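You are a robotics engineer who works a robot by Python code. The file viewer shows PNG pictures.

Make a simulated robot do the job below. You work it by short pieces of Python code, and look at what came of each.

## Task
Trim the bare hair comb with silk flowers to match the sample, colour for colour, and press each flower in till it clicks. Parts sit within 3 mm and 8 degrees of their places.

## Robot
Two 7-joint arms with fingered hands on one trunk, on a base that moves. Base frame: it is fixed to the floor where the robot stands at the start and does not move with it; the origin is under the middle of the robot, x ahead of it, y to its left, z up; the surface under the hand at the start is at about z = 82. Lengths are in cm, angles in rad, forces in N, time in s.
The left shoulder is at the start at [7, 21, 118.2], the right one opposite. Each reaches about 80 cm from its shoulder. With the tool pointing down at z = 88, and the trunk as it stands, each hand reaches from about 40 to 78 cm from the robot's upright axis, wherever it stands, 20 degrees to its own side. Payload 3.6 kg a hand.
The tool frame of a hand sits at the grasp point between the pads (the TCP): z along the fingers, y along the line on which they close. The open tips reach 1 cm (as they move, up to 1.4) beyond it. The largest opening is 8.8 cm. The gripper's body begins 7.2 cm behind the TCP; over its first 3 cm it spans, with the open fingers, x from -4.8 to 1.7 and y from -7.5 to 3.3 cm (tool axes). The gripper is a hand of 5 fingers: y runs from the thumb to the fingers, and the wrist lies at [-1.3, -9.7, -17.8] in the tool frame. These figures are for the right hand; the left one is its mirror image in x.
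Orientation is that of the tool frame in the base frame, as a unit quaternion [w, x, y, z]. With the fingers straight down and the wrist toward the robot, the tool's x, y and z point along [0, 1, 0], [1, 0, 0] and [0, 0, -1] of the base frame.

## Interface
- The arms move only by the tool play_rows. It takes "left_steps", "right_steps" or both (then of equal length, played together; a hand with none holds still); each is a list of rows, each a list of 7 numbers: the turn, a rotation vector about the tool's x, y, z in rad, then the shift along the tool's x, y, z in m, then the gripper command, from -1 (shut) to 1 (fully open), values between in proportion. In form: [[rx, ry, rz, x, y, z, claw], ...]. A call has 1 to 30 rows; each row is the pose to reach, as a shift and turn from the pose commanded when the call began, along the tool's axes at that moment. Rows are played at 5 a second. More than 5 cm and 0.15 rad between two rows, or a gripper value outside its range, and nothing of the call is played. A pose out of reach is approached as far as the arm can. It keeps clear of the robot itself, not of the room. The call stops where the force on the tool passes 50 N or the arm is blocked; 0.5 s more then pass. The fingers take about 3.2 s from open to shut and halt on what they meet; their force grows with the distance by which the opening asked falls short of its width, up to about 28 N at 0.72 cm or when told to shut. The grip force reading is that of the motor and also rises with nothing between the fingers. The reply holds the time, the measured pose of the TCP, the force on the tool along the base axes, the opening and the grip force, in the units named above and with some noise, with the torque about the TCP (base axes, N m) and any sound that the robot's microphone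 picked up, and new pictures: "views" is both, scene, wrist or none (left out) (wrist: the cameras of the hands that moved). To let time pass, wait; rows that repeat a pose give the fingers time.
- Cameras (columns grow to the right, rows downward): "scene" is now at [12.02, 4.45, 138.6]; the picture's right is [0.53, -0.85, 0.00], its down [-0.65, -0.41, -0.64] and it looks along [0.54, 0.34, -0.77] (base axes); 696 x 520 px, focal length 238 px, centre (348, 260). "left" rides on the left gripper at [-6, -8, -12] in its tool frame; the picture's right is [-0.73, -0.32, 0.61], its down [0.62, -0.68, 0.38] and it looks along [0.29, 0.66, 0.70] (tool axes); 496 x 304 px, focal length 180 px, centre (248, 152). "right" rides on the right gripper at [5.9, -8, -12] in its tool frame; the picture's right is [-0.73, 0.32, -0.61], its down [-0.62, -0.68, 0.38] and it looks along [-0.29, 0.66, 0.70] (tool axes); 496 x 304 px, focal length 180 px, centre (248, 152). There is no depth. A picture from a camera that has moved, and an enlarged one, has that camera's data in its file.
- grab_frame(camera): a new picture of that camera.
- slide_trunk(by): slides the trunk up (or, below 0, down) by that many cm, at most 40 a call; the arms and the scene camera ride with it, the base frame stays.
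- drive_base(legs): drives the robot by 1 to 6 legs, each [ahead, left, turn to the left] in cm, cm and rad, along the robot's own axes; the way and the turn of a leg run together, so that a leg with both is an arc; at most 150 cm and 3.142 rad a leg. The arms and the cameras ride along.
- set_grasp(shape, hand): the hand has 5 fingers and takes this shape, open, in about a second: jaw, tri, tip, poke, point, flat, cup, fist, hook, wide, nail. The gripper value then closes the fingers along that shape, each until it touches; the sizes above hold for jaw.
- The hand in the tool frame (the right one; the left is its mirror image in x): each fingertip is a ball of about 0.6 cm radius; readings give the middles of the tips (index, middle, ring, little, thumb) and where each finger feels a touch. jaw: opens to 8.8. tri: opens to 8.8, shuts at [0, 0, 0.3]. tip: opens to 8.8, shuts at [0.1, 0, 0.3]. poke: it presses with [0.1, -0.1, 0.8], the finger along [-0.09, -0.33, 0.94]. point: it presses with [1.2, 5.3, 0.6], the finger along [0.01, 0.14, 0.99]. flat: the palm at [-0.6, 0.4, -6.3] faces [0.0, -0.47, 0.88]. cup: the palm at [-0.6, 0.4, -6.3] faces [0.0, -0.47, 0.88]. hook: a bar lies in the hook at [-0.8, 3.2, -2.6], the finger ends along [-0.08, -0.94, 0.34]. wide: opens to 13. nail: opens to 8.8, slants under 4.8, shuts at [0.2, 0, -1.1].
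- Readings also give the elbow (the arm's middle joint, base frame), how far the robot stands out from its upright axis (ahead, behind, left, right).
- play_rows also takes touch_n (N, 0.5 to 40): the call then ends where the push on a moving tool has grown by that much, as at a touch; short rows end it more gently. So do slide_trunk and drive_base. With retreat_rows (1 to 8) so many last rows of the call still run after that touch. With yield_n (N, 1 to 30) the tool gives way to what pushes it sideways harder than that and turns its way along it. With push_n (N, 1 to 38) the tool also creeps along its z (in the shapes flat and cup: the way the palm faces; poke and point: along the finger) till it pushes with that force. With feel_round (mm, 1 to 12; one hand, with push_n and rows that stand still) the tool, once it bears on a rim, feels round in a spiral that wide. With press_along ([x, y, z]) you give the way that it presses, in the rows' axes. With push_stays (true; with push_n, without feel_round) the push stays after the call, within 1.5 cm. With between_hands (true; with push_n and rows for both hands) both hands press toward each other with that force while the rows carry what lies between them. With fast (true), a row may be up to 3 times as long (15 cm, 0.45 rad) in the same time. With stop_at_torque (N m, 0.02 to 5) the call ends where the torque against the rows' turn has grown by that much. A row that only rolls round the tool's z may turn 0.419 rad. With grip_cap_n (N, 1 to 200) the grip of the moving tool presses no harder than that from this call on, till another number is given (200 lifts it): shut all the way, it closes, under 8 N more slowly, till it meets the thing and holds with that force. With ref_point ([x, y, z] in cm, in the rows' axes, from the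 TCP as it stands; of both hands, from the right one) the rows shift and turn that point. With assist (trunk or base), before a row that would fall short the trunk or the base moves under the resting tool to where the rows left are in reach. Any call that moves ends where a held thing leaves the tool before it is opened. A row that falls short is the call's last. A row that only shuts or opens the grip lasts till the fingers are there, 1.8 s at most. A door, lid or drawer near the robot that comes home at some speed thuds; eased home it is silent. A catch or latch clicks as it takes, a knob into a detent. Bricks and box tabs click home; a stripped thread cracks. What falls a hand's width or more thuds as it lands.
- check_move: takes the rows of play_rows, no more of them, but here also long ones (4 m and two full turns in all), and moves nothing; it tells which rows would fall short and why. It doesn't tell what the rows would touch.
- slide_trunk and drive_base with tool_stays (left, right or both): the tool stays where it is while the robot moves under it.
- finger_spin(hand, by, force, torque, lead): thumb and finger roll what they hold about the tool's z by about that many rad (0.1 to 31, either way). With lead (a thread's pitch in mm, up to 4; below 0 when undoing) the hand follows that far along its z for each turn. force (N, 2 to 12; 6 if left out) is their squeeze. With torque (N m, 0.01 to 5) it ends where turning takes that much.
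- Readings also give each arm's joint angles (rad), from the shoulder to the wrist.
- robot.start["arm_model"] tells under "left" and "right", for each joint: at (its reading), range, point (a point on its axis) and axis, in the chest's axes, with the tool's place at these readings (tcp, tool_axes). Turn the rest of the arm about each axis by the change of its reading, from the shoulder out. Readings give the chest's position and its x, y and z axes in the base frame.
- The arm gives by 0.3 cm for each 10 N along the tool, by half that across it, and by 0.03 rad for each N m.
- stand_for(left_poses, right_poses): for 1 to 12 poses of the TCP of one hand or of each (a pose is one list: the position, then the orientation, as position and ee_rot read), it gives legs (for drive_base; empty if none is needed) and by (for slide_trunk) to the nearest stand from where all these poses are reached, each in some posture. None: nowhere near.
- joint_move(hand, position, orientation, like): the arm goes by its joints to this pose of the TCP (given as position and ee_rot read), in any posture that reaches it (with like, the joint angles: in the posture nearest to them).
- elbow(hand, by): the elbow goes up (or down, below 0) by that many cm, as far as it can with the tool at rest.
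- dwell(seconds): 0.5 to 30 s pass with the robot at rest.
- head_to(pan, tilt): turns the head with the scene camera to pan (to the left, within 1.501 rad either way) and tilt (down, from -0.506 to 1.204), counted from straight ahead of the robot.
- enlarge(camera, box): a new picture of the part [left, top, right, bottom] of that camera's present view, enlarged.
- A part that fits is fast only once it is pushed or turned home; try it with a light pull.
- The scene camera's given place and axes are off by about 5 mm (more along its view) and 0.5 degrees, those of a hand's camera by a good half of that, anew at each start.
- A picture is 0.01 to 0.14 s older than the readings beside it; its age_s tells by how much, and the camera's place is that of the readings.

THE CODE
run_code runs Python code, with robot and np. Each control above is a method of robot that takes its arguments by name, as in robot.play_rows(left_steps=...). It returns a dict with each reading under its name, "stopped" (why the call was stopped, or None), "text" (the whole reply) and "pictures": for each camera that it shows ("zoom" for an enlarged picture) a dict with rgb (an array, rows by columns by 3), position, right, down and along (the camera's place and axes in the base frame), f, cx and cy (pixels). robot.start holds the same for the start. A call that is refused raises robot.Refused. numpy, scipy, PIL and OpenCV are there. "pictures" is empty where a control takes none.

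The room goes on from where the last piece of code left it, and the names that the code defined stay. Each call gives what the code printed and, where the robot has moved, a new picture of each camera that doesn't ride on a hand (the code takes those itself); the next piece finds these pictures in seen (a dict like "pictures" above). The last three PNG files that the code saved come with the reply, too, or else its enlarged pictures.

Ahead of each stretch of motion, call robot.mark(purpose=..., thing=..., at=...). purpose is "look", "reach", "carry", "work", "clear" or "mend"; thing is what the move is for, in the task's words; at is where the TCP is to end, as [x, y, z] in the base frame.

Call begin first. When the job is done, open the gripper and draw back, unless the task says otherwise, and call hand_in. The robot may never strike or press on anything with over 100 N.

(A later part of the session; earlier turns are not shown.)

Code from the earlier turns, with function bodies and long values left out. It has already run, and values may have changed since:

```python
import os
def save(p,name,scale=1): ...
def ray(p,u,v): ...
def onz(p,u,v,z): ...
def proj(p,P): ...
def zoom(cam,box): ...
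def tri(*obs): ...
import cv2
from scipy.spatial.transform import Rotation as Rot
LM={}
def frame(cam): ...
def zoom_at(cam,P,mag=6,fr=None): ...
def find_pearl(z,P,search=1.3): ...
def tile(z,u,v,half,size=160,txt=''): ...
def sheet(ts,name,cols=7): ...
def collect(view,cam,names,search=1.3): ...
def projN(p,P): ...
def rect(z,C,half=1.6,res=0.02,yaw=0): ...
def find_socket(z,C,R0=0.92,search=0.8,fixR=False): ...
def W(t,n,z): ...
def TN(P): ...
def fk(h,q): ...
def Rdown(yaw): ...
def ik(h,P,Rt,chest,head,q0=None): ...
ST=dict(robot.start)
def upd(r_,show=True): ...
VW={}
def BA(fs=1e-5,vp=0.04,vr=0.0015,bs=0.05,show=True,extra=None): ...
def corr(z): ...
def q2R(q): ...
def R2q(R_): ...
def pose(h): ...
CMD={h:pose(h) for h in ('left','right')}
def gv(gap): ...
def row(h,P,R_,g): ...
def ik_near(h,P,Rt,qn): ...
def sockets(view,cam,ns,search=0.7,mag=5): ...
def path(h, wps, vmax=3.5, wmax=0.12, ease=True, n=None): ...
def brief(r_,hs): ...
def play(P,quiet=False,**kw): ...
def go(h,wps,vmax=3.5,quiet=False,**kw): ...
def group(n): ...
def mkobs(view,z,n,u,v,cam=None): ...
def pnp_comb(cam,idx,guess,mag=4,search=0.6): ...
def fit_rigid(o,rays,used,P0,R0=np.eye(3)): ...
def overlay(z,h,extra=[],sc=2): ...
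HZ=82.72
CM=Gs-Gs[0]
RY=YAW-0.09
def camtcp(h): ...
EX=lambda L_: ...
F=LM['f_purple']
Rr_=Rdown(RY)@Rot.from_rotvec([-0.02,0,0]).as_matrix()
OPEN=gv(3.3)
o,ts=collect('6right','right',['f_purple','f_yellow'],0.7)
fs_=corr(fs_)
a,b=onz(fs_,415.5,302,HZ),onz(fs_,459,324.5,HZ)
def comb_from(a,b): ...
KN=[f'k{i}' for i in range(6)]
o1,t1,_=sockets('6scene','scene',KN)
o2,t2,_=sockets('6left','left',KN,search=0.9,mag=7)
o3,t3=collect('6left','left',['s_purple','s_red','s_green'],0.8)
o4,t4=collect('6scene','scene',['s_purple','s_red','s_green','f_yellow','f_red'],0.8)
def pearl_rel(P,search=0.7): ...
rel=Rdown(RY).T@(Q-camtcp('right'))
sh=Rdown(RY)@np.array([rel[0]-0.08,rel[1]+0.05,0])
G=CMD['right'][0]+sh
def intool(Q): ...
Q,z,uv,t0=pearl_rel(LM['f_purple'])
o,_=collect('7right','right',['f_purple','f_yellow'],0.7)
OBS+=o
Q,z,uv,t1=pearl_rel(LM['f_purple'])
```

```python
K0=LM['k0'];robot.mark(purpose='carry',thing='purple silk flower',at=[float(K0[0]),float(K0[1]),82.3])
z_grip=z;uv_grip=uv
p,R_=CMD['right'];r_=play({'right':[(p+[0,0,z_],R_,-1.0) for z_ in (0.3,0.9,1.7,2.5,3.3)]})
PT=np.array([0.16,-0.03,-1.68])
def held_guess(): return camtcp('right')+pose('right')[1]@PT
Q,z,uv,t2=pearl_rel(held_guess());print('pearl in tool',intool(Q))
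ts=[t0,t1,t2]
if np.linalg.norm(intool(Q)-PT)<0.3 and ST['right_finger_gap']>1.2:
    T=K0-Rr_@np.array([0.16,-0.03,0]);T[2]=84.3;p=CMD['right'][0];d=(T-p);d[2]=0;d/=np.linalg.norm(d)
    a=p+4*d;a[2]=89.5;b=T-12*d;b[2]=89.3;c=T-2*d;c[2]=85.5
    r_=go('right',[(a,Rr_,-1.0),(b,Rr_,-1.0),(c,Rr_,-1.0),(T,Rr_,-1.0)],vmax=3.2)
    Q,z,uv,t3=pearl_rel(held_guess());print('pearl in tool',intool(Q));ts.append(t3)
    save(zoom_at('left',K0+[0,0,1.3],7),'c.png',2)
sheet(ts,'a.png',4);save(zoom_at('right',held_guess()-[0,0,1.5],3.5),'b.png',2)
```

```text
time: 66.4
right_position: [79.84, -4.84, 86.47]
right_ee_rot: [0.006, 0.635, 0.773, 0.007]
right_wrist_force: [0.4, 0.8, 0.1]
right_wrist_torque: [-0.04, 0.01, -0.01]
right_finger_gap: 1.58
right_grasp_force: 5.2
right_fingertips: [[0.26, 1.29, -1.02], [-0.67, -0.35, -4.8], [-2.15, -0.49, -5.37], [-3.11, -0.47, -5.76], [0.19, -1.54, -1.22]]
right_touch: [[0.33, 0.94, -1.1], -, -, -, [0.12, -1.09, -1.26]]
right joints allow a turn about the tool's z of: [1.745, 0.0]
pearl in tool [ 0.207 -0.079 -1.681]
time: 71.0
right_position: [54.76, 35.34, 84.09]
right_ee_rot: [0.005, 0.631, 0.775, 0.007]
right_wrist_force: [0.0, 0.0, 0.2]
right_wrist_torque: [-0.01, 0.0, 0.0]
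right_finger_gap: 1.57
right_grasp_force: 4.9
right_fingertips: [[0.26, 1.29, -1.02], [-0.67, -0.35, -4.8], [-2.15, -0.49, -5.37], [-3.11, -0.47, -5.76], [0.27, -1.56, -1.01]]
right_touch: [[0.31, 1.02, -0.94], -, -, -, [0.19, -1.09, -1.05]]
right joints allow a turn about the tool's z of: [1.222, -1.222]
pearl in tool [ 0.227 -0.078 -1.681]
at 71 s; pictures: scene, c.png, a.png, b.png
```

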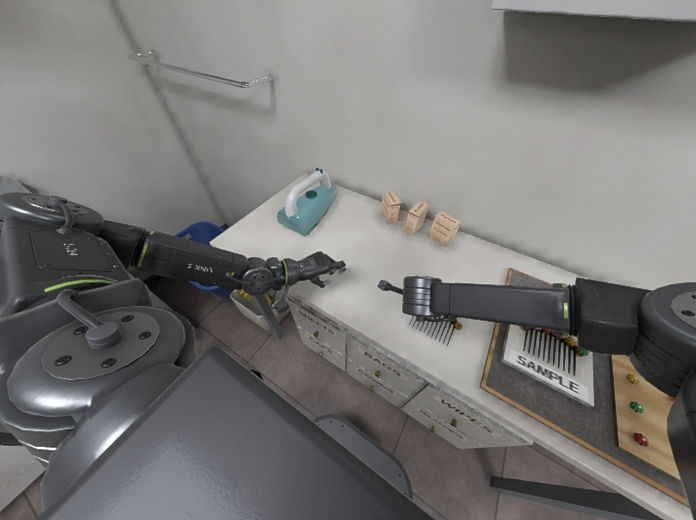

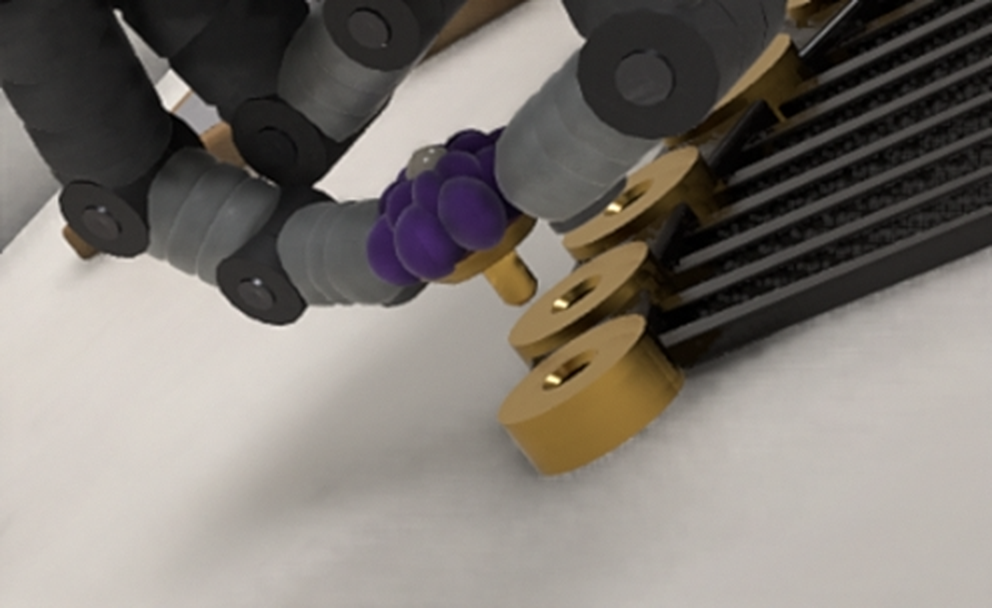

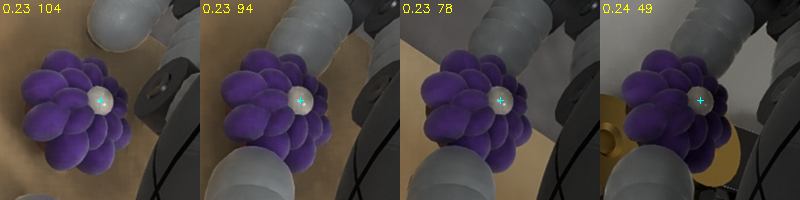

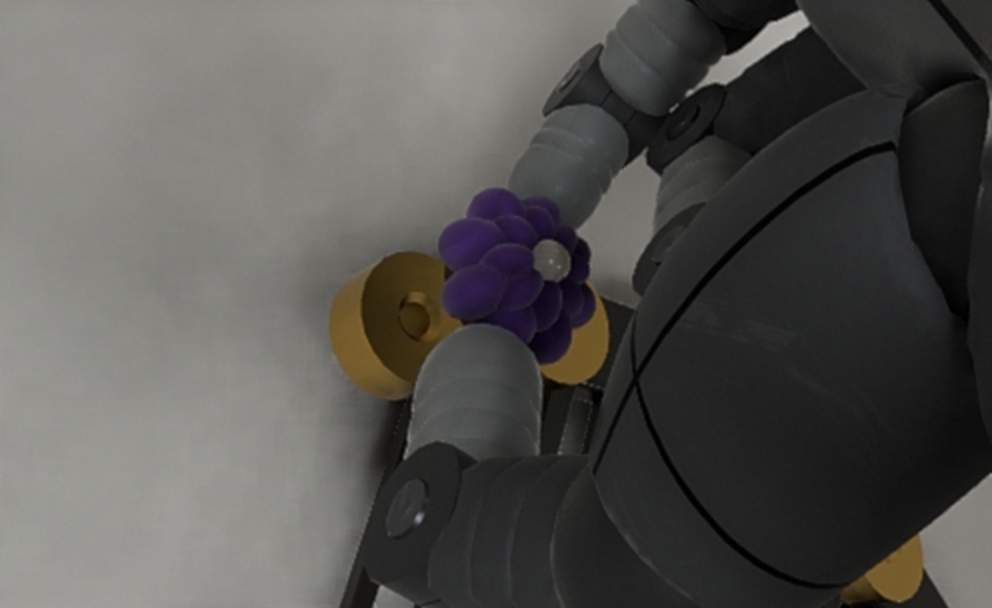

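```python
def vplane(z,K,w=1.8,z0=-1.0,z1=4.2,res=0.008,gam=0.65):
    d=K-z['position'];d[2]=0;d/=np.linalg.norm(d);rt=np.array([d[1],-d[0],0])
    gx=np.arange(-w,w,res);gz=np.arange(z1,z0,-res)
    P=K+gx[None,:,None]*rt+gz[:,None,None]*np.array([0,0,1.]);u,v=projN(z,P)
    raw=cv2.remap(z['rgb'],(u-.5).astype('f4'),(v-.5).astype('f4'),cv2.INTER_CUBIC);im=(255*(raw/255.)**gam).astype('u1')
    im[::4,int(round(w/res))]=(0,255,255)
    for s_ in (-.2,.2): im[::10,int(round((w+s_)/res))]=(0,255,0)
    for h_ in np.arange(0,z1,0.5): im[int((z1-h_)/res),:14]=(255,0,0)
    return im,rt,raw,gx,gz
def onplane(z,K,u,v):
    d=K-z['position'];d[2]=0;d/=np.linalg.norm(d);rt=np.array([d[1],-d[0],0]);o,r=ray(z,u,v);P=o+r*((K-o)@d)/(r@d);return (P-K)@rt,P[2]-K[2]
zl_=corr(zoom_at('left',K0+[0,0,1.5],7));zr_=corr(zoom_at('right',K0+[0,0,1.5],5))
KL,R1,n1,ta=find_socket(zl_,K0,0.89,0.5,True);KR,R2,n2,tb=find_socket(zr_,K0,0.895,0.4,True);print(KL-K0,n1,KR-K0,n2)
i1,rl,*_=vplane(zl_,KL);i2,rr,*_=vplane(zr_,KR)
Q,z,uv,t3=pearl_rel(held_guess());print('pearl right cam',onplane(z,KR,*uv),rl,rr)
save(np.hstack([i1,i2]),'a.png');sheet([ta,tb],'b.png',2)
```

```text
[ 0.159 -0.246  0.   ] 71 [ 0.063 -0.081  0.   ] 58
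pearl right cam (np.float64(0.06721104858955636), np.float64(2.7174649127475163)) [-0.519 -0.855  0.   ] [-0.381 -0.924  0.   ]
at 71 s; pictures: a.png, b.png
```

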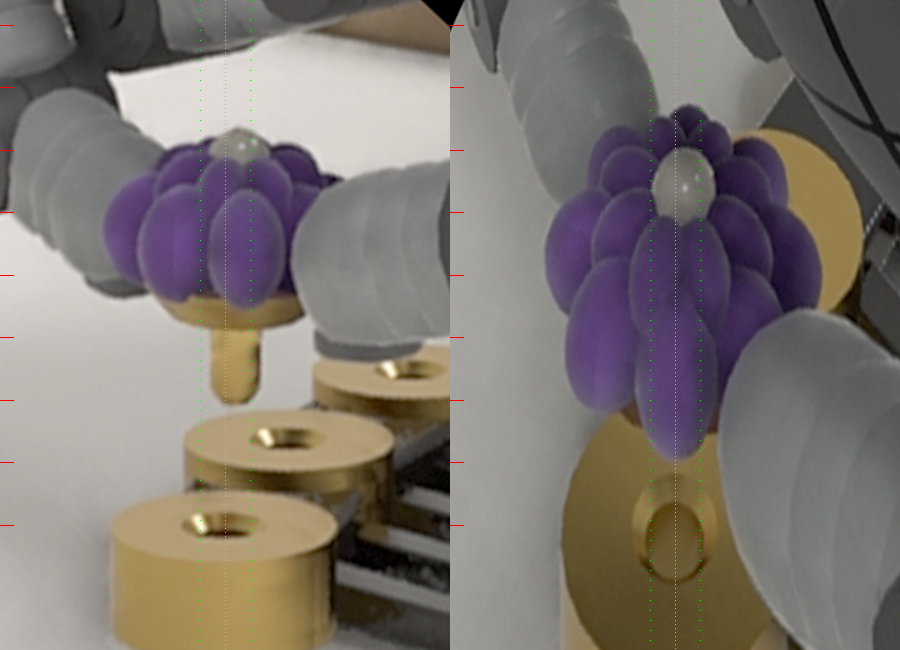

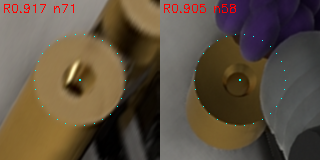

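```python
p,R_=CMD['right'];sh=np.array([0.35,-0.09,-0.7])
r_=play({'right':[(p+sh*[0.7,0.7,0.4],R_,-1.0),(p+sh*[1,1,0.8],R_,-1.0),(p+sh,R_,-1.0)]},quiet=True);print(CMD['right'][0],pose('right')[0],camtcp('right'))
def inspect(K,KL_=None,name='a.png',z1=3.8):
    zl_=corr(zoom_at('left',K+[0,0,1.3],7));zr_=corr(zoom_at('right',K+[0,0,1.2],5))
    if KL_ is None: KL_,R1,n1,ta=find_socket(zl_,K,0.9,0.5,True);print('left',KL_-K,n1)
    KR,R2,n2,tb=find_socket(zr_,K,0.9,0.35,True);print('right',KR-K,n2,round(R2,3))
    i1,rl,*_=vplane(zl_,KL_,z1=z1);i2,rr,*_=vplane(zr_,KR,z1=z1)
    Q,z,uv,t3=pearl_rel(held_guess());print('pearl right cam (lat,h)',np.array(onplane(z,KR,*uv)),'intool',intool(Q),'pearl-socket',Q-KR,'rt',rl,rr)
    side=np.zeros((i1.shape[0],200,3),'u1');side[:160,:160]=tb;side[160:360]=t3
    save(np.hstack([i1,i2,side]),name);return KL_,KR,Q
_=inspect(K0)
```

```text
[55.341 35.212 83.6  ] [55.18 35.11 83.44] [55.147 35.209 83.443]
left [ 0.147 -0.231  0.   ] 66
right [0.051 0.056 0.   ] 49 0.899
pearl right cam (lat,h) [0.105 2.463] intool [ 0.214 -0.092 -1.681] pearl-socket [ 0.006 -0.117  2.412] rt [-0.519 -0.855  0.   ] [-0.379 -0.925  0.   ]
at 72 s; pictures: scene, a.png
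```

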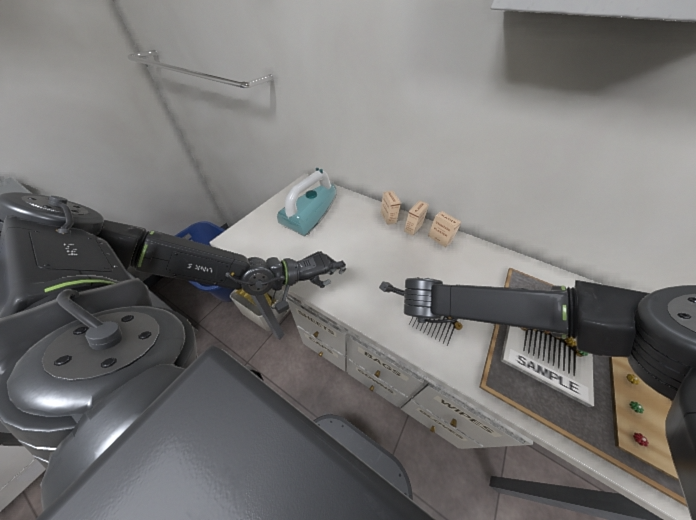

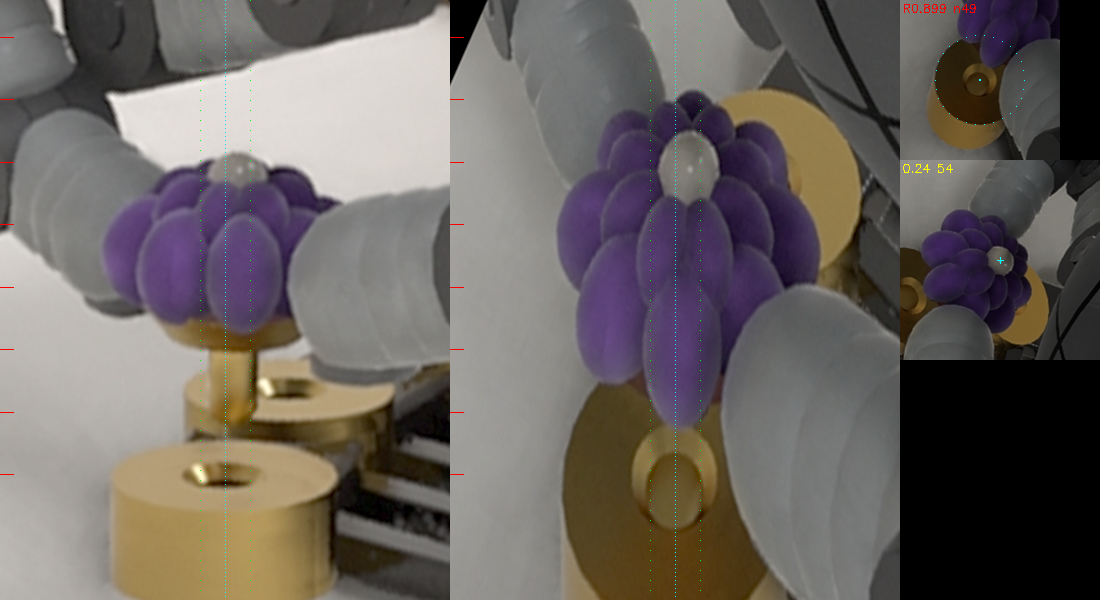

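```python
p,R_=CMD['right'];p=p+[-0.02,0.10,0]
robot.mark(purpose='work',thing='purple silk flower',at=[float(p[0]),float(p[1]),82.35])
r_=play({'right':[(p-[0,0,z_],R_,-1.0) for z_ in (0.1,0.25,0.4,0.55,0.7,0.82,0.94,1.06,1.18)]},touch_n=4);print(CMD['right'][0],camtcp('right'))
KL0=KL;_=inspect(K0,KL0,z1=3.2)
```

```text
time: 74.2
right_position: [55.19, 35.16, 82.27]
right_ee_rot: [0.005, 0.631, 0.775, 0.007]
right_wrist_force: [0.6, -1.0, 2.0]
right_wrist_torque: [0.0, 0.02, -0.01]
right_finger_gap: 1.67
right_grasp_force: 4.9
right_fingertips: [[0.35, 1.27, -1.08], [-0.67, -0.35, -4.8], [-2.15, -0.49, -5.37], [-3.11, -0.47, -5.76], [0.15, -1.63, -1.15]]
right_touch: [[0.38, 0.87, -1.05], -, -, -, [0.16, -1.12, -1.18]]
right joints allow a turn about the tool's z of: [1.047, -1.396]
heard: snap
[55.321 35.312 82.42 ] [55.057 35.189 82.233]
right [-0.014 -0.082  0.   ] 31 0.9
pearl right cam (lat,h) [0.002 1.264] intool [ 0.173 -0.024 -1.68 ] pearl-socket [ 0.055 -0.025  1.202] rt [-0.519 -0.855  0.   ] [-0.388 -0.922  0.   ]
at 74 s; pictures: scene, a.png
```

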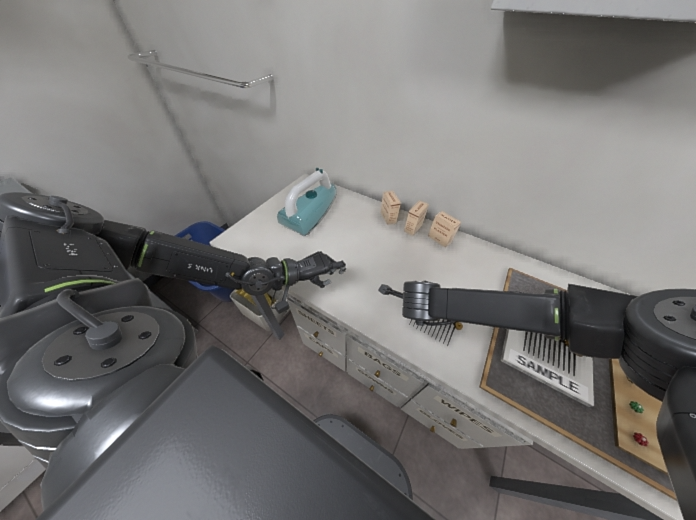

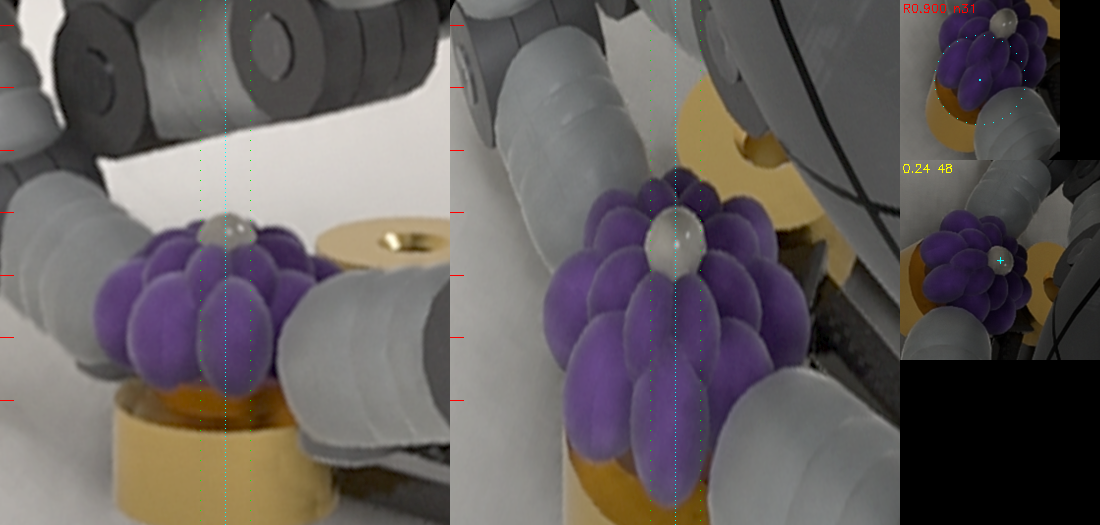

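```python
p,R_=CMD['right'];p=p.copy();Pseat=p.copy()
zA=corr(zoom_at('left',K0+[0,0,0.5],7))
r_=play({'right':[(p+[0,0,z_],R_,-1.0) for z_ in (0.25,0.55)]})
zB=corr(zoom_at('left',K0+[0,0,0.5],7))
save(np.hstack([vplane(z_,KL0,z0=-1.5,z1=2.5)[0] for z_ in (zA,zB)]),'a.png')
```

```text
time: 75.1
right_position: [55.05, 35.2, 82.64]
right_ee_rot: [0.005, 0.631, 0.775, 0.007]
right_wrist_force: [-0.5, 0.9, -0.7]
right_wrist_torque: [-0.02, 0.0, 0.02]
right_finger_gap: 1.65
right_grasp_force: 4.9
right_fingertips: [[0.35, 1.27, -1.08], [-0.67, -0.35, -4.8], [-2.15, -0.49, -5.37], [-3.11, -0.47, -5.76], [0.15, -1.63, -1.15]]
right_touch: [[0.23, 0.87, -1.12], -, -, -, [0.17, -1.09, -1.23]]
right joints allow a turn about the tool's z of: [1.222, -1.396]
at 75 s; pictures: scene, a.png
```

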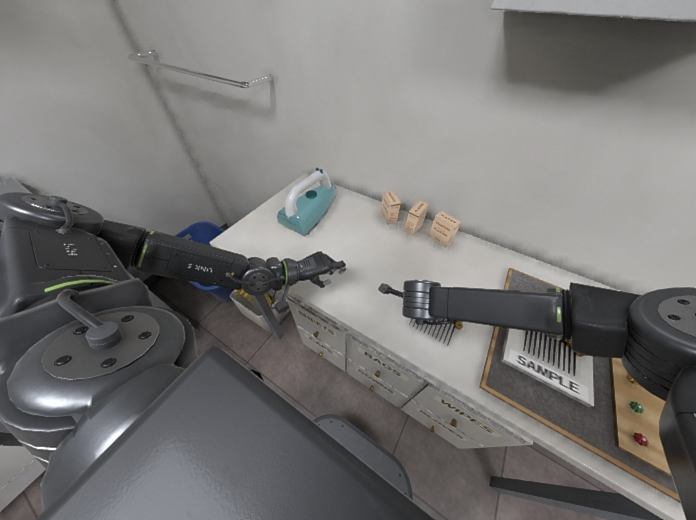

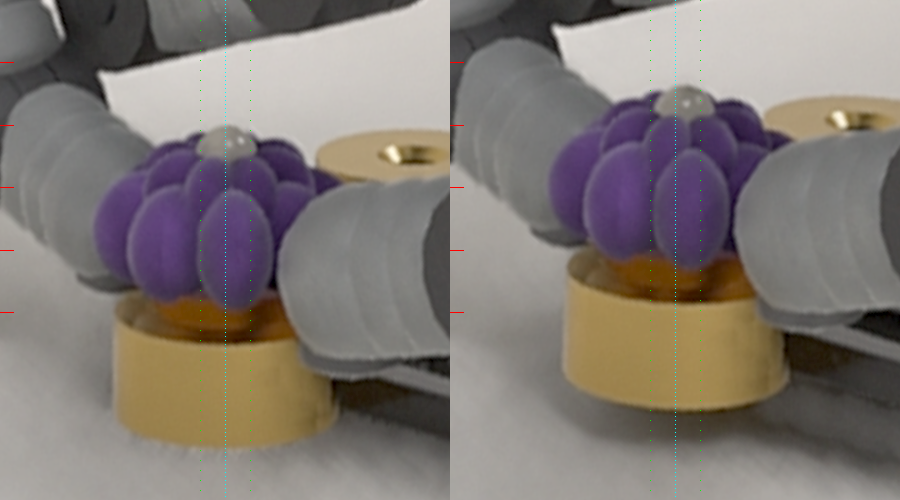

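```python
BA(vp=0.07,show=False,extra=EX)
LM['f_white']=(LM['f_orange']+LM['f_blue'])/2;print(LM['f_white'],LM['f_green']+LM['f_orange']-LM['f_yellow'])
def Rtool(yaw): return Rdown(yaw)@Rot.from_rotvec([-0.02,0,0]).as_matrix()
def release(col):
    p,R_=CMD['right'];robot.mark(purpose='clear',thing=col+' silk flower',at=[float(Pseat[0]),float(Pseat[1]),85.0])
    r_=play({'right':[(Pseat+[0,0,0.2],R_,-1.0),(Pseat+[0,0,0.03],R_,-1.0),(Pseat+[0,0,0.03],R_,OPEN)]},quiet=True)
    print('released',ST['right_finger_gap'],r_.get('right_touch'),[l_ for l_ in r_['text'].split('\n') if 'heard' in l_]);assert ST['right_finger_gap']>2.5
def reach(col,yaw):
    F=LM['f_'+col];robot.mark(purpose='reach',thing=col+' silk flower',at=[float(F[0]),float(F[1]),83.45])
    p,R_=CMD['right'];Rt=Rtool(yaw);T=F-0.15*Rdown(yaw)[:,0]+0.1*Rdown(yaw)[:,1];T[2]=85.5
    up=[(p+[0,0,z_],R_,OPEN) for z_ in (0.6,1.6,2.8)];d=T-p;d[2]=0;d/=np.linalg.norm(d)
    a=p+6*d;a[2]=89.0;b=T-5*d;b[2]=89.0;c=T-1*d;c[2]=86.8
    keep=CMD['right'];CMD['right']=up[-1][:2];ws=up+path('right',[(a,R_,OPEN),(b,Rt,OPEN),(c,Rt,OPEN),(T,Rt,OPEN)],vmax=3.6);CMD['right']=keep
    c=robot.check_move(right_steps=[row('right',*w) for w in ws]+[row('right',T-[0,0,2.2],Rt,OPEN)]);assert 'every row is in reach' in c['text'],c['text']
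    play({'right':ws},quiet=True)
    Q,z,uv,t=pearl_rel(F,0.5);print('pearl',Q-F,'intool',intool(Q),CMD['right'][0],pose('right')[0],camtcp('right'))
    save(overlay(z,'right',[Q]),'a.png');return Q
release('purple');Q=reach('white',RY)
```

```text
cost 29.0 nobs 108 rms cm 0.005 base [ 0.004 -0.008 -0.   ]
scene [ 0.352 -0.44   0.487] [-0.253  0.517 -0.106] 0.0 sd [0.153 0.15  0.127]
left [-0.136  0.174 -0.261] [ 0.038 -0.118  0.062] -0.0 sd [0.127 0.117 0.093]
right [ 0.171  0.049 -0.08 ] [-0.001  0.048  0.249] -0.0 sd [0.137 0.152 0.15 ]
[ 70.301 -14.868  85.059] [ 70.296 -14.865  85.06 ]
released 3.28 None []
pearl [ 0.105 -0.175  0.   ] intool [-0.088  0.028  0.504] [ 70.429 -14.995  85.5  ] [ 70.27 -14.85  85.41] [ 70.353 -14.965  85.563]
at 83 s; pictures: scene, a.png
```

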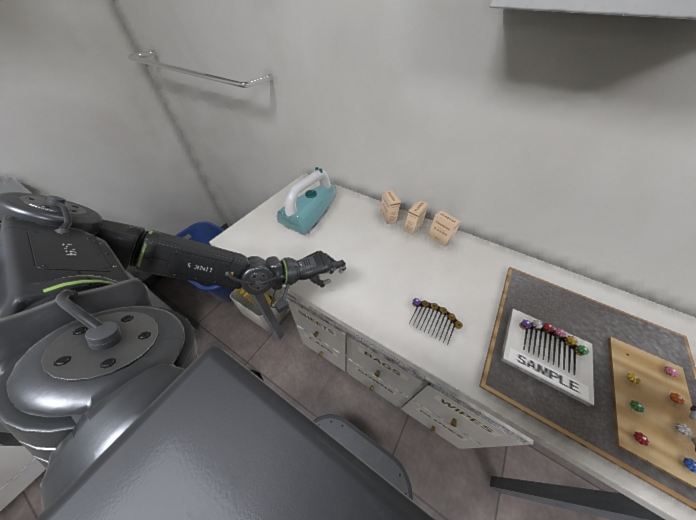

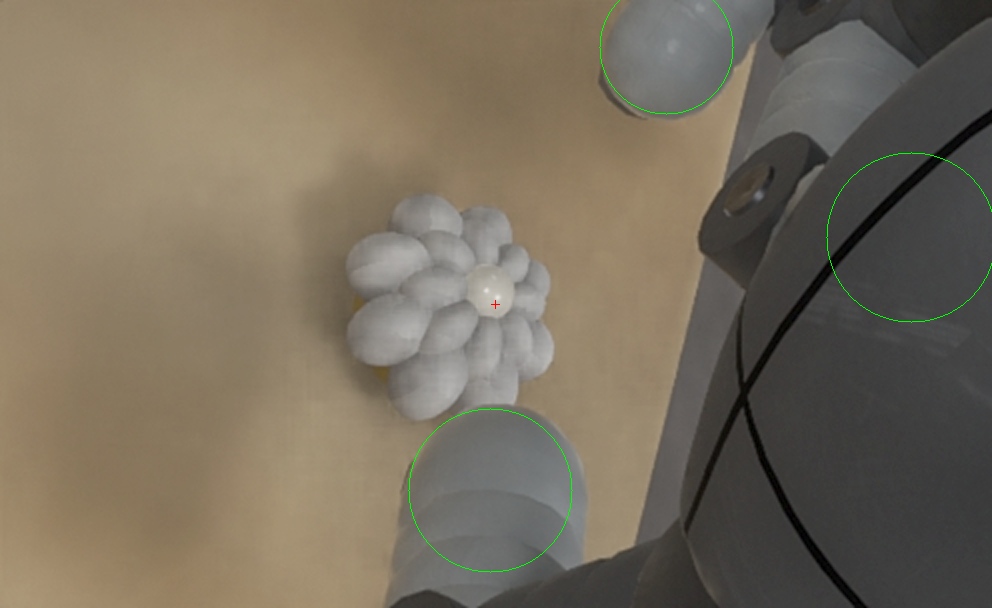

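```python
_fp=find_pearl;WHITE=[True]
def find_pearl(z,P,search=1.3):
    if not WHITE[0]: return _fp(z,P,search)
    u,v=proj(z,P);s=z['f']/((np.array(P)-z['position'])@z['along']);r=0.23*s
    im=cv2.GaussianBlur(z['rgb'].astype('f4'),(0,0),1.3);q=(im[...,0]-im[...,2])/(im[...,0]+1);q[q>0.22]=0
    yy,xx=np.mgrid[:q.shape[0],:q.shape[1]];k=int(2*r);ky,kx=np.mgrid[-k:k+1,-k:k+1];d=np.hypot(kx,ky)
    K=(d<r)/np.sum(d<r)-((d>r)&(d<1.5*r))/np.sum((d>r)&(d<1.5*r));resp=cv2.filter2D(q,-1,K.astype('f4'));resp[np.hypot(xx-u,yy-v)>min(search,0.45)*s]=-1
    j,i=np.unravel_index(resp.argmax(),resp.shape);return i+.5,j+.5,0.23,resp.max()*1000
Q,z,uv,t=pearl_rel(LM['f_white'],0.5);print(np.array(uv)*2,intool(Q));assert np.hypot(uv[0]*2-491,uv[1]*2-291)<6
def recomb(i0):
    o1,t1,res=sockets('x','scene',KN[i0:],search=0.9)
    for n,Q in res.items(): LM[n]=Q
    return t1
def grasp(col,Q):
    p,R_=CMD['right'];rel=Q-camtcp('right');sh=rel-0.17*R_[:,0]-0.0*R_[:,1];sh[2]=0;print('shift',sh);assert np.linalg.norm(sh)<0.55
    G=p+sh;G[2]=0
    play({'right':[(G+[0,0,z_],R_,OPEN) for z_ in (85.0,84.3,83.8,83.6)]},quiet=True,touch_n=4)
    r_=play({'right':[(*CMD['right'],OPEN)]*4},quiet=True,push_n=3)
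    Q,z,uv,t0=pearl_rel(LM['f_'+col],0.5);print('down',pose('right')[0],r_.get('right_touch'),ST['right_wrist_force'],intool(Q))
    save(overlay(z,'right',[Q]),'b.png')
    assert abs(intool(Q)[0]-0.17)<0.22 and abs(intool(Q)[1])<0.4 and pose('right')[0][2]<83.7
    r_=play({'right':[(*CMD['right'],-1.0)]*3},push_n=3,grip_cap_n=5)
    Q,z,uv,t1=pearl_rel(LM['f_'+col],0.5);print('gripped',intool(Q));save(overlay(z,'right',[Q]),'b.png');return [t0,t1]
sheet(recomb(1),'a.png',5);ts=grasp('white',Q)
```

```text
[491. 291.] [0.005 0.105 0.506]
scene k1 [ 0.034 -0.014  0.   ] 0.907 73
scene k2 [ 0.051 -0.008  0.   ] 0.906 73
scene k3 [ 0.064 -0.008  0.   ] 0.903 73
scene k4 [ 0.077 -0.01   0.   ] 0.904 70
scene k5 [ 0.097 -0.012  0.   ] 0.897 86
shift [ 0.143 -0.137  0.   ]
down [ 70.7  -15.31  83.37] [[0.45, 2.08, -0.42], None, None, None, [-0.03, -2.23, -0.53]] [-0.1, -1.5, 4.1] [ 0.388 -0.176 -1.64 ]
time: 87.0
right_position: [70.69, -15.33, 83.35]
right_ee_rot: [0.005, 0.632, 0.775, 0.008]
right_wrist_force: [0.4, -1.1, 2.0]
right_mean force: [-0.01, -0.92, 2.44]
right_wrist_torque: [0.01, -0.01, -0.02]
right_finger_gap: 1.6
right_grasp_force: 5.4
right_fingertips: [[0.27, 1.23, -1.05], [-0.68, -0.36, -4.72], [-2.0, -0.61, -5.23], [-2.99, -0.77, -5.72], [0.15, -1.42, -1.17]]
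right_touch: [[0.39, 0.97, -0.95], -, -, -, [0.33, -1.13, -1.2]]
right joints allow a turn about the tool's z of: [2.269, 0.0]
gripped [ 0.5   -0.026 -1.671]
at 87 s; pictures: scene, a.png, b.png
```

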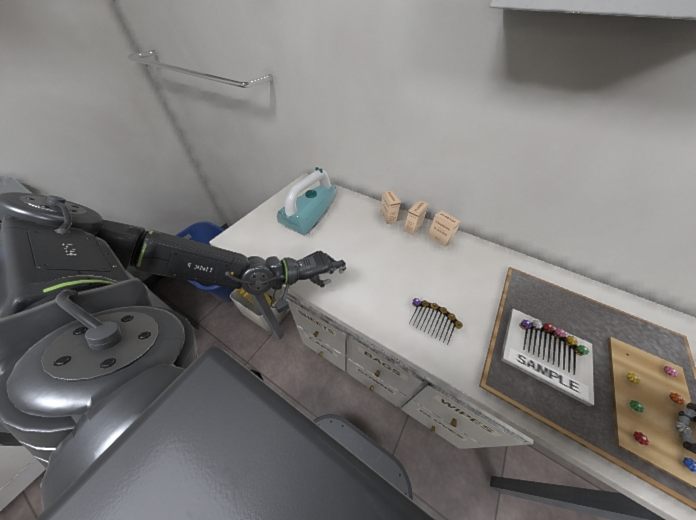

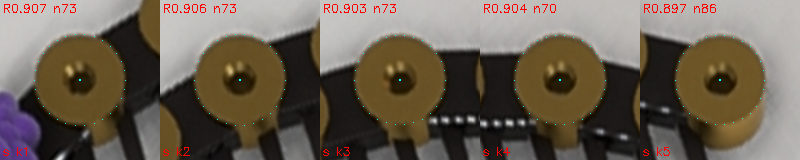

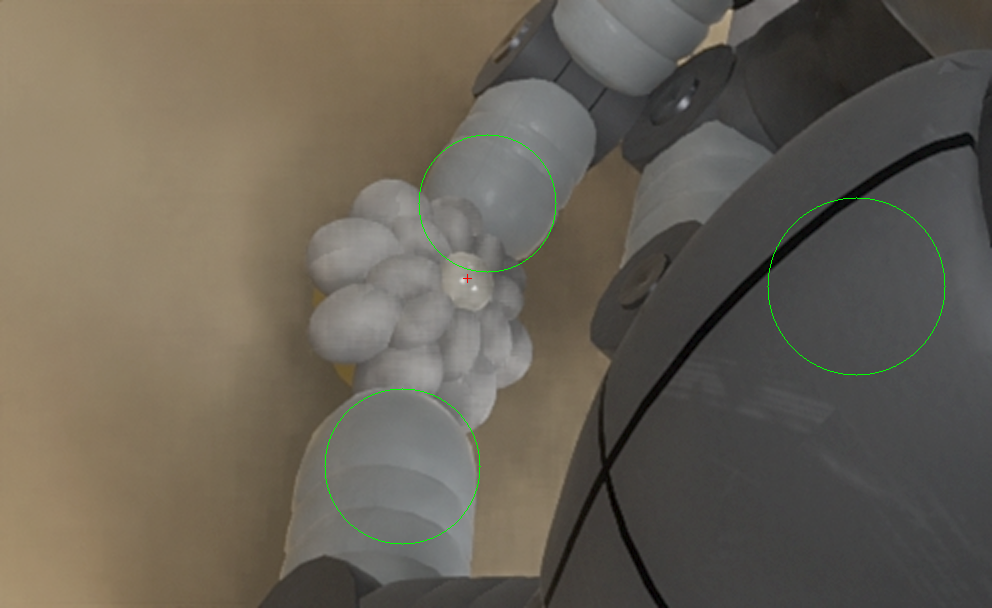

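```python
p=CMD['right'][0].copy();R_=Rtool(RY);print(p,Rot.from_matrix(R_.T@CMD['right'][1]).as_rotvec())
R_=CMD['right'][1];sh=0.24*R_[:,0]-0.06*R_[:,1];sh[2]=0
robot.mark(purpose='mend',thing='white silk flower',at=[float(x) for x in p+sh])
play({'right':[(p,R_,gv(3.0)),(p+[0,0,0.3],R_,gv(3.0)),(p+sh+[0,0,0.35],R_,gv(3.0))]},quiet=True)
Q,z,uv,t0=pearl_rel(LM['f_white'],0.5);print(pose('right')[0],intool(Q),ST['right_finger_gap'],ST['right_fingertips'])
save(overlay(z,'right',[Q]),'b.png')
if abs(intool(Q)[0]-0.17)<0.1:
    r_=play({'right':[(*CMD['right'],gv(3.0))]*4},quiet=True,push_n=3)
    Q,z,uv,t0=pearl_rel(LM['f_white'],0.5);print(pose('right')[0],intool(Q),r_.get('right_touch'))
    if abs(intool(Q)[0]-0.17)<0.12:
        r_=play({'right':[(*CMD['right'],-1.0)]*3},push_n=3,grip_cap_n=5)
        Q,z,uv,t1=pearl_rel(LM['f_white'],0.5);print('gripped',intool(Q))
    save(overlay(z,'right',[Q]),'b.png')
```

```text
[ 70.69 -15.33  83.35] [ 0.001  0.002 -0.002]
[ 70.59 -14.88  83.69] [ 0.18  -0.1   -1.348] 2.86 [[0.09, 2.04, -0.95], [-0.65, -0.35, -4.01], [-2.02, -0.61, -4.83], [-3.11, -0.68, -5.24], [0.13, -2.2, -1.01]]
[ 70.54 -14.78  83.45] [ 0.087 -0.096 -1.593] [[0.4, 1.84, -0.39], None, None, None, [0.09, -2.17, -0.52]]
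time: 92.8
right_position: [70.57, -14.77, 83.48]
right_ee_rot: [0.005, 0.631, 0.776, 0.008]
right_wrist_force: [1.3, -0.3, 2.6]
right_mean force: [1.74, -0.35, 1.69]
right_wrist_torque: [0.02, 0.0, -0.05]
right_finger_gap: 1.68
right_grasp_force: 2.9
right_fingertips: [[0.21, 1.01, -1.02], [-0.7, -0.25, -4.39], [-2.1, -0.5, -5.12], [-2.99, -0.66, -5.58], [0.01, -1.96, -1.12]]
right_touch: [[0.31, 0.73, -0.9], -, -, -, [0.1, -1.39, -1.15]]
right joints allow a turn about the tool's z of: [2.269, 0.0]
gripped [ 0.126 -0.332 -1.567]
at 93 s; pictures: scene, b.png
```

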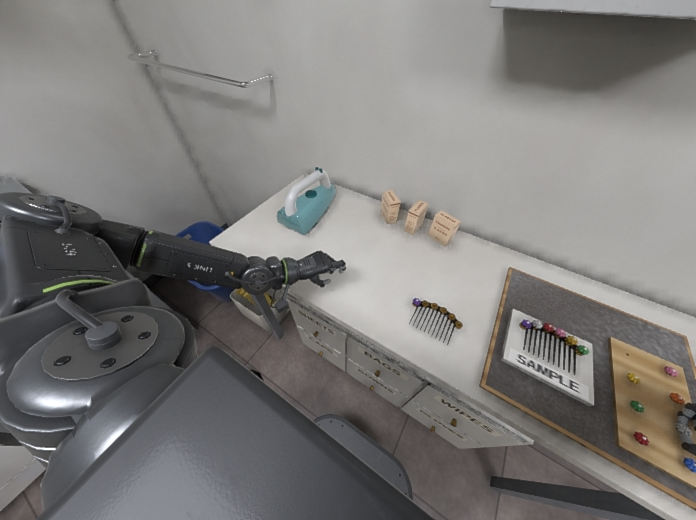

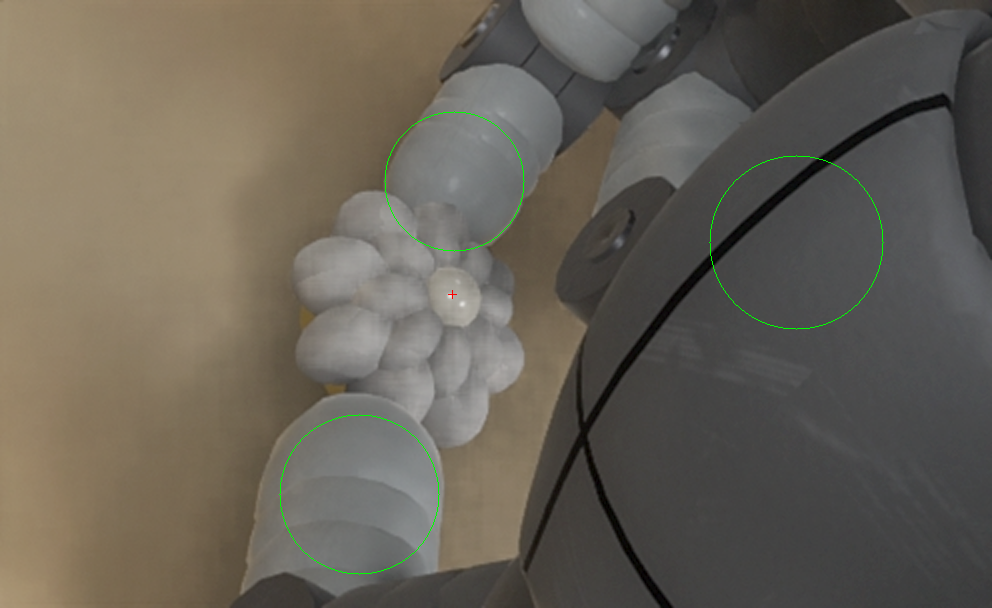

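```python
BIAS=np.array([0.17,-0.02,0.0])
def lift(col,i):
    global PT
    K=LM[KN[i]];robot.mark(purpose='carry',thing=col+' silk flower',at=[float(K[0]),float(K[1]),82.3])
    Q,z,uv,t1=pearl_rel(LM['f_'+col],0.5);PT=intool(Q)
    p,R_=CMD['right'];r_=play({'right':[(p+[0,0,z_],R_,-1.0) for z_ in (0.25,0.7,1.4,2.2,3.0)]})
    Q,z,uv,t2=pearl_rel(held_guess(),0.5);P2=intool(Q);print('pearl in tool',PT,P2);ok=np.linalg.norm(P2-PT)<0.35 and ST['right_finger_gap']>1.2 and ST['right_grasp_force']>2.5;PT=P2
    sheet([t1,t2],'b.png',2);return ok
def carry(col,i,yaw=RY):
    global PT
    K=LM[KN[i]];Rt=Rtool(yaw);T=K-Rt@PT+BIAS;T[2]=84.4;p,R_=CMD['right'];d=(T-p);d[2]=0;d/=np.linalg.norm(d)
    a=p+4*d;a[2]=89.5;b=T-8*d;b[2]=89.2;c=T-1.5*d;c[2]=85.6
    ws=path('right',[(a,R_,-1.0),(b,Rt,-1.0),(c,Rt,-1.0),(T,Rt,-1.0)],vmax=3.2);play({'right':ws},quiet=True)
    PT=intool(pearl_rel(held_guess(),0.5)[0]);print(CMD['right'][0],pose('right')[0],camtcp('right'),ST['right_grasp_force'])
def left_socket(i):
    K=LM[KN[i]];zl_=corr(zoom_at('left',K,6));out=[];ts=[]
    for j in range(i,6):
        zl_=corr(zoom_at('left',LM[KN[j]],7));Q,R1,n1,ta=find_socket(zl_,LM[KN[j]],0.9,0.55,True);print('left view',j,Q-LM[KN[j]],n1,round(R1,3));out.append((n1,Q-LM[KN[j]]));ts.append(ta)
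    sheet(ts,'c.png',len(ts));return out
ls=left_socket(1)
if lift('white',1):
    carry('white',1);K=LM['k1'];_=inspect(K,K+(KL0-K0),z1=4.0)
```

```text
left view 1 [-0.039 -0.119  0.   ] 30 0.9
left view 2 [-0.07  -0.098  0.   ] 67 0.91
left view 3 [-0.075 -0.101  0.   ] 72 0.903
left view 4 [-0.061 -0.106  0.   ] 74 0.901
left view 5 [-0.083 -0.104  0.   ] 70 0.9
time: 94.3
right_position: [70.64, -14.82, 86.37]
right_ee_rot: [0.004, 0.631, 0.776, 0.007]
right_wrist_force: [-0.4, -0.1, -0.7]
right_wrist_torque: [-0.02, 0.0, 0.0]
right_finger_gap: 1.54
right_grasp_force: 3.3
right_fingertips: [[0.29, 1.03, -1.01], [-0.69, -0.27, -4.49], [-2.18, -0.44, -5.25], [-3.09, -0.62, -5.58], [0.01, -1.96, -1.12]]
right_touch: [[0.29, 0.57, -0.98], -, -, -, [0.11, -1.39, -1.07]]
right joints allow a turn about the tool's z of: [2.094, 0.0]
pearl in tool [ 0.126 -0.332 -1.567] [ 0.142 -0.318 -1.567]
[57.246 33.671 84.4  ] [57.3  33.5  84.08] [57.277 33.489 84.021] 2.6
right [ 0.002 -0.02   0.   ] 60 0.895
pearl right cam (lat,h) [0.081 3.011] intool [ 0.204 -0.41  -1.57 ] pearl-socket [ 0.09  -0.13   2.868] rt [-0.534 -0.845  0.   ] [-0.408 -0.913  0.   ]
at 100 s; pictures: scene, c.png, b.png, a.png
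```

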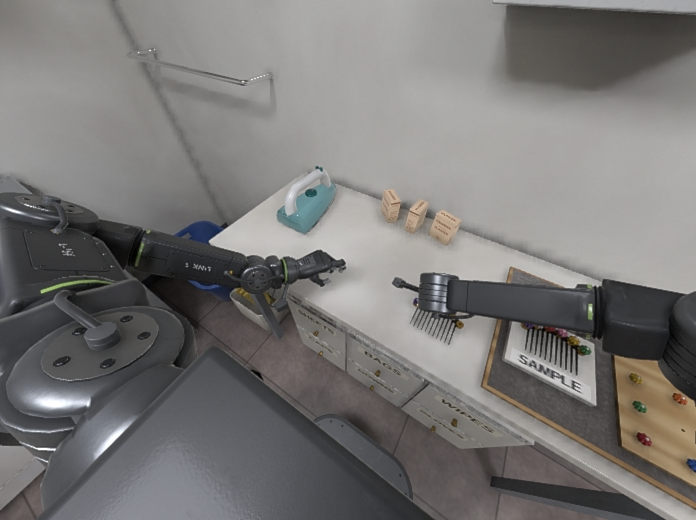

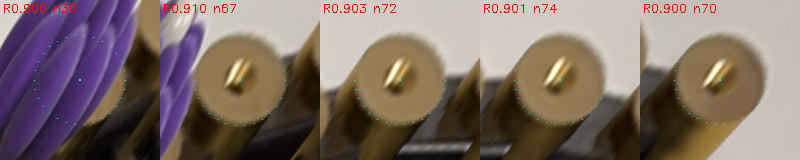

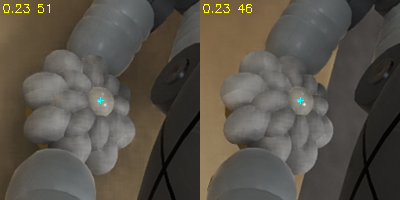

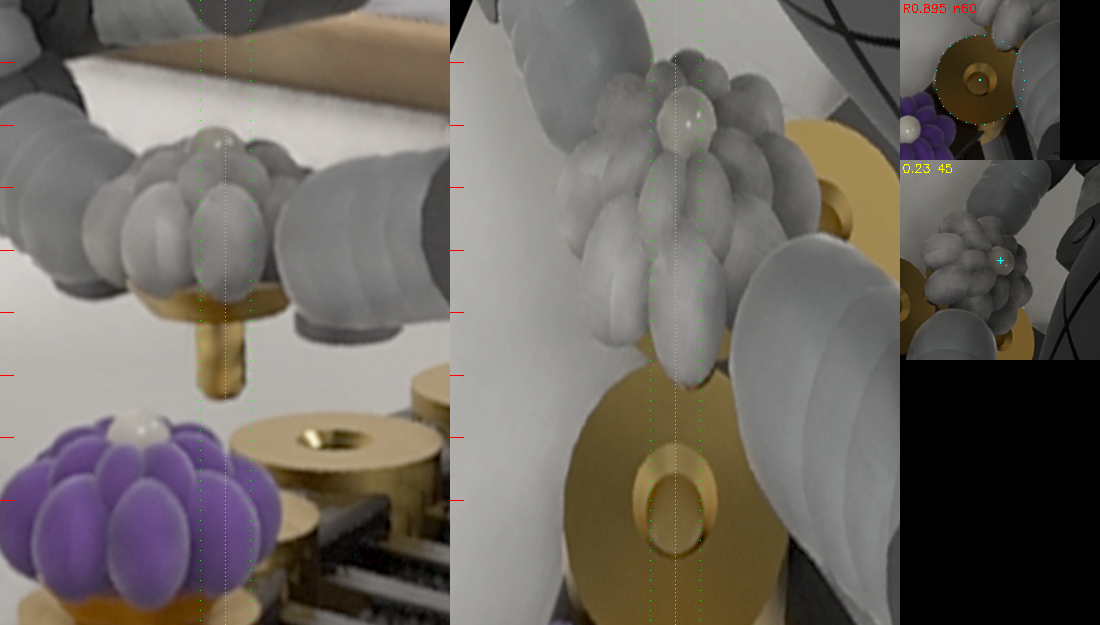

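```python
def left_off(i):
    o=[(n,d) for n,d in left_socket(i) if n>=55];return np.mean([d for n,d in o],0)
KL1=K+left_off(2)
KL_,KR,Q=inspect(K,KL1,z1=4.0)
def solve(lv,rv):
    # (lat,h) seen on the upright planes of left and right camera -> offset from the hole
    A=np.zeros((3,3));b=np.zeros(3)
    for cam,Kc,(la,h_) in (('left',KL_,lv),('right',KR,rv)):
        f_=frame(cam);f_['cam']=cam;o=corr(f_)['position']-Kc;d=-o.copy();d[2]=0;d/=np.linalg.norm(d);P=la*np.array([d[1],-d[0],0])+[0,0,h_]
        r=(P-o)/np.linalg.norm(P-o);M=np.eye(3)-np.outer(r,r);A+=M;b+=M@o
    return np.linalg.solve(A,b)
z=corr(zoom_at('right',K+[0,0,1.8],7));save((255*(z['rgb']/255.)**0.6).astype('u1'),'b.png',2)
```

```text
left view 2 [-0.132  0.116  0.   ] 64 0.907
left view 3 [-0.135  0.127  0.   ] 73 0.903
left view 4 [-0.131  0.137  0.   ] 74 0.9
left view 5 [-0.142  0.148  0.   ] 70 0.9
right [ 0.002 -0.017  0.   ] 60 0.893
pearl right cam (lat,h) [0.09  3.033] intool [ 0.187 -0.398 -1.569] pearl-socket [ 0.105 -0.147  2.868] rt [-0.53  -0.848  0.   ] [-0.408 -0.913  0.   ]
at 100 s; pictures: c.png, a.png, b.png
```

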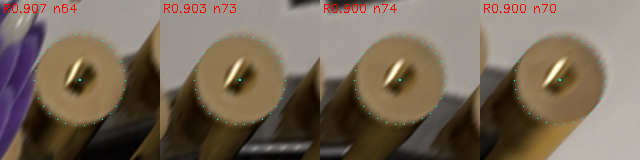

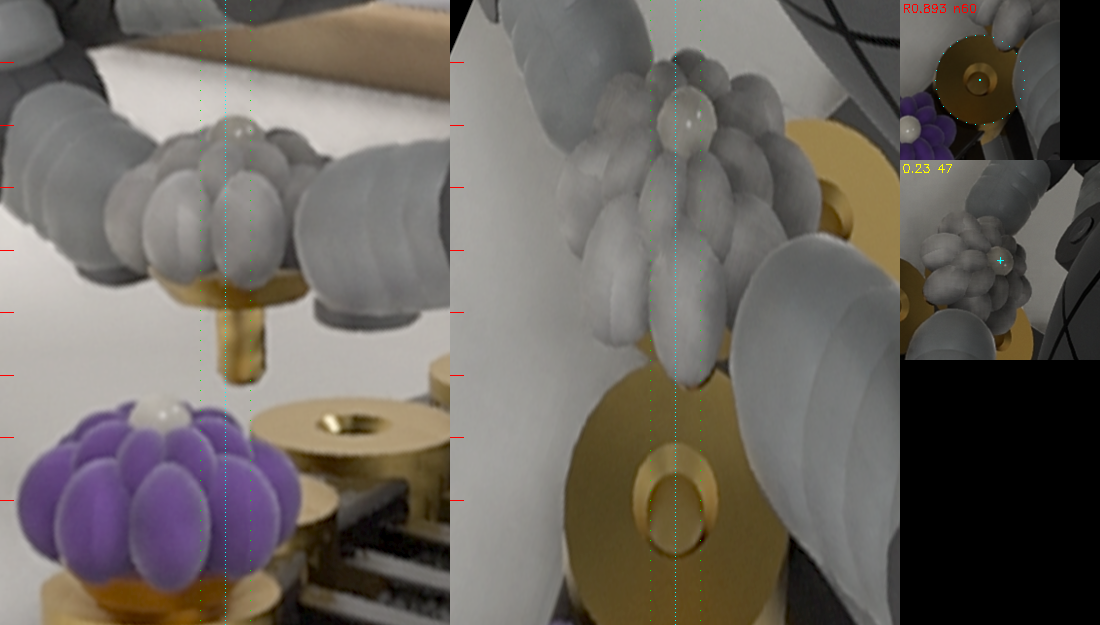

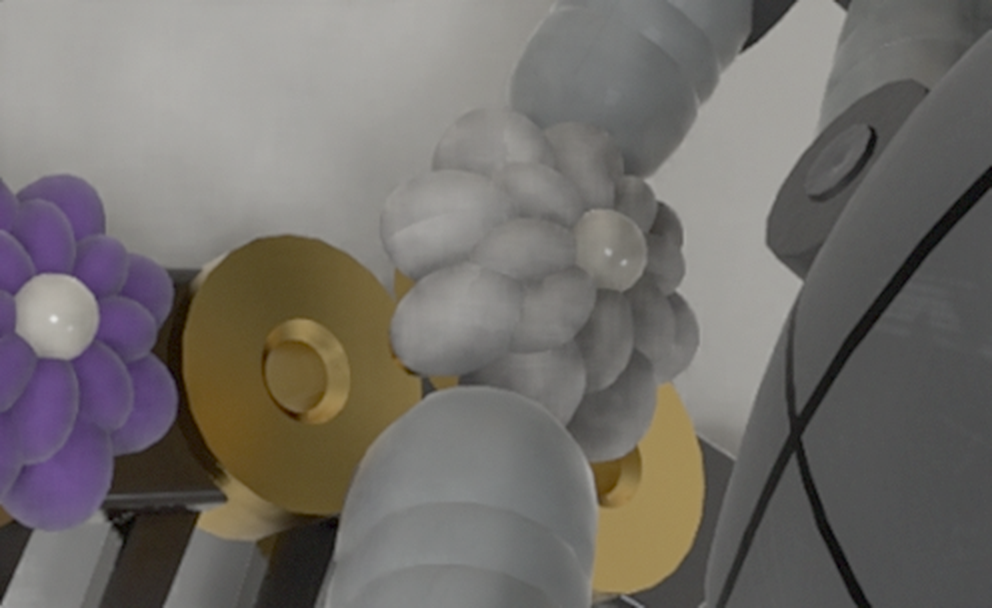

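```python
def nudge(sh):
    p,R_=CMD['right'];sh=np.array(sh,float)
    play({'right':[(p+sh*[0.7,0.7,0.4],R_,-1.0),(p+sh*[1,1,0.8],R_,-1.0),(p+sh,R_,-1.0)]},quiet=True);print(CMD['right'][0],pose('right')[0],camtcp('right'),ST['right_grasp_force'])
print(solve((0.10,2.83),(0.09,2.96)))
nudge([-0.045,0.17,-0.55])
KL_,KR,Q=inspect(K,K+left_off(3),z1=3.6);os.remove('c.png')
```

```text
[ 0.09  -0.157  2.799]
[57.201 33.841 83.85 ] [57.25 33.63 83.54] [57.214 33.695 83.691] 2.7
left view 3 [-0.152  0.134  0.   ] 33 0.9
left view 4 [-0.133  0.14   0.   ] 66 0.903
left view 5 [-0.149  0.147  0.   ] 69 0.9
right [ 0.105 -0.089  0.   ] 42 0.9
pearl right cam (lat,h) [-0.068  2.421] intool [ 0.17  -0.415 -1.57 ] pearl-socket [-0.073  0.109  2.539] rt [-0.53  -0.848  0.   ] [-0.423 -0.906  0.   ]
at 101 s; pictures: scene, a.png
```

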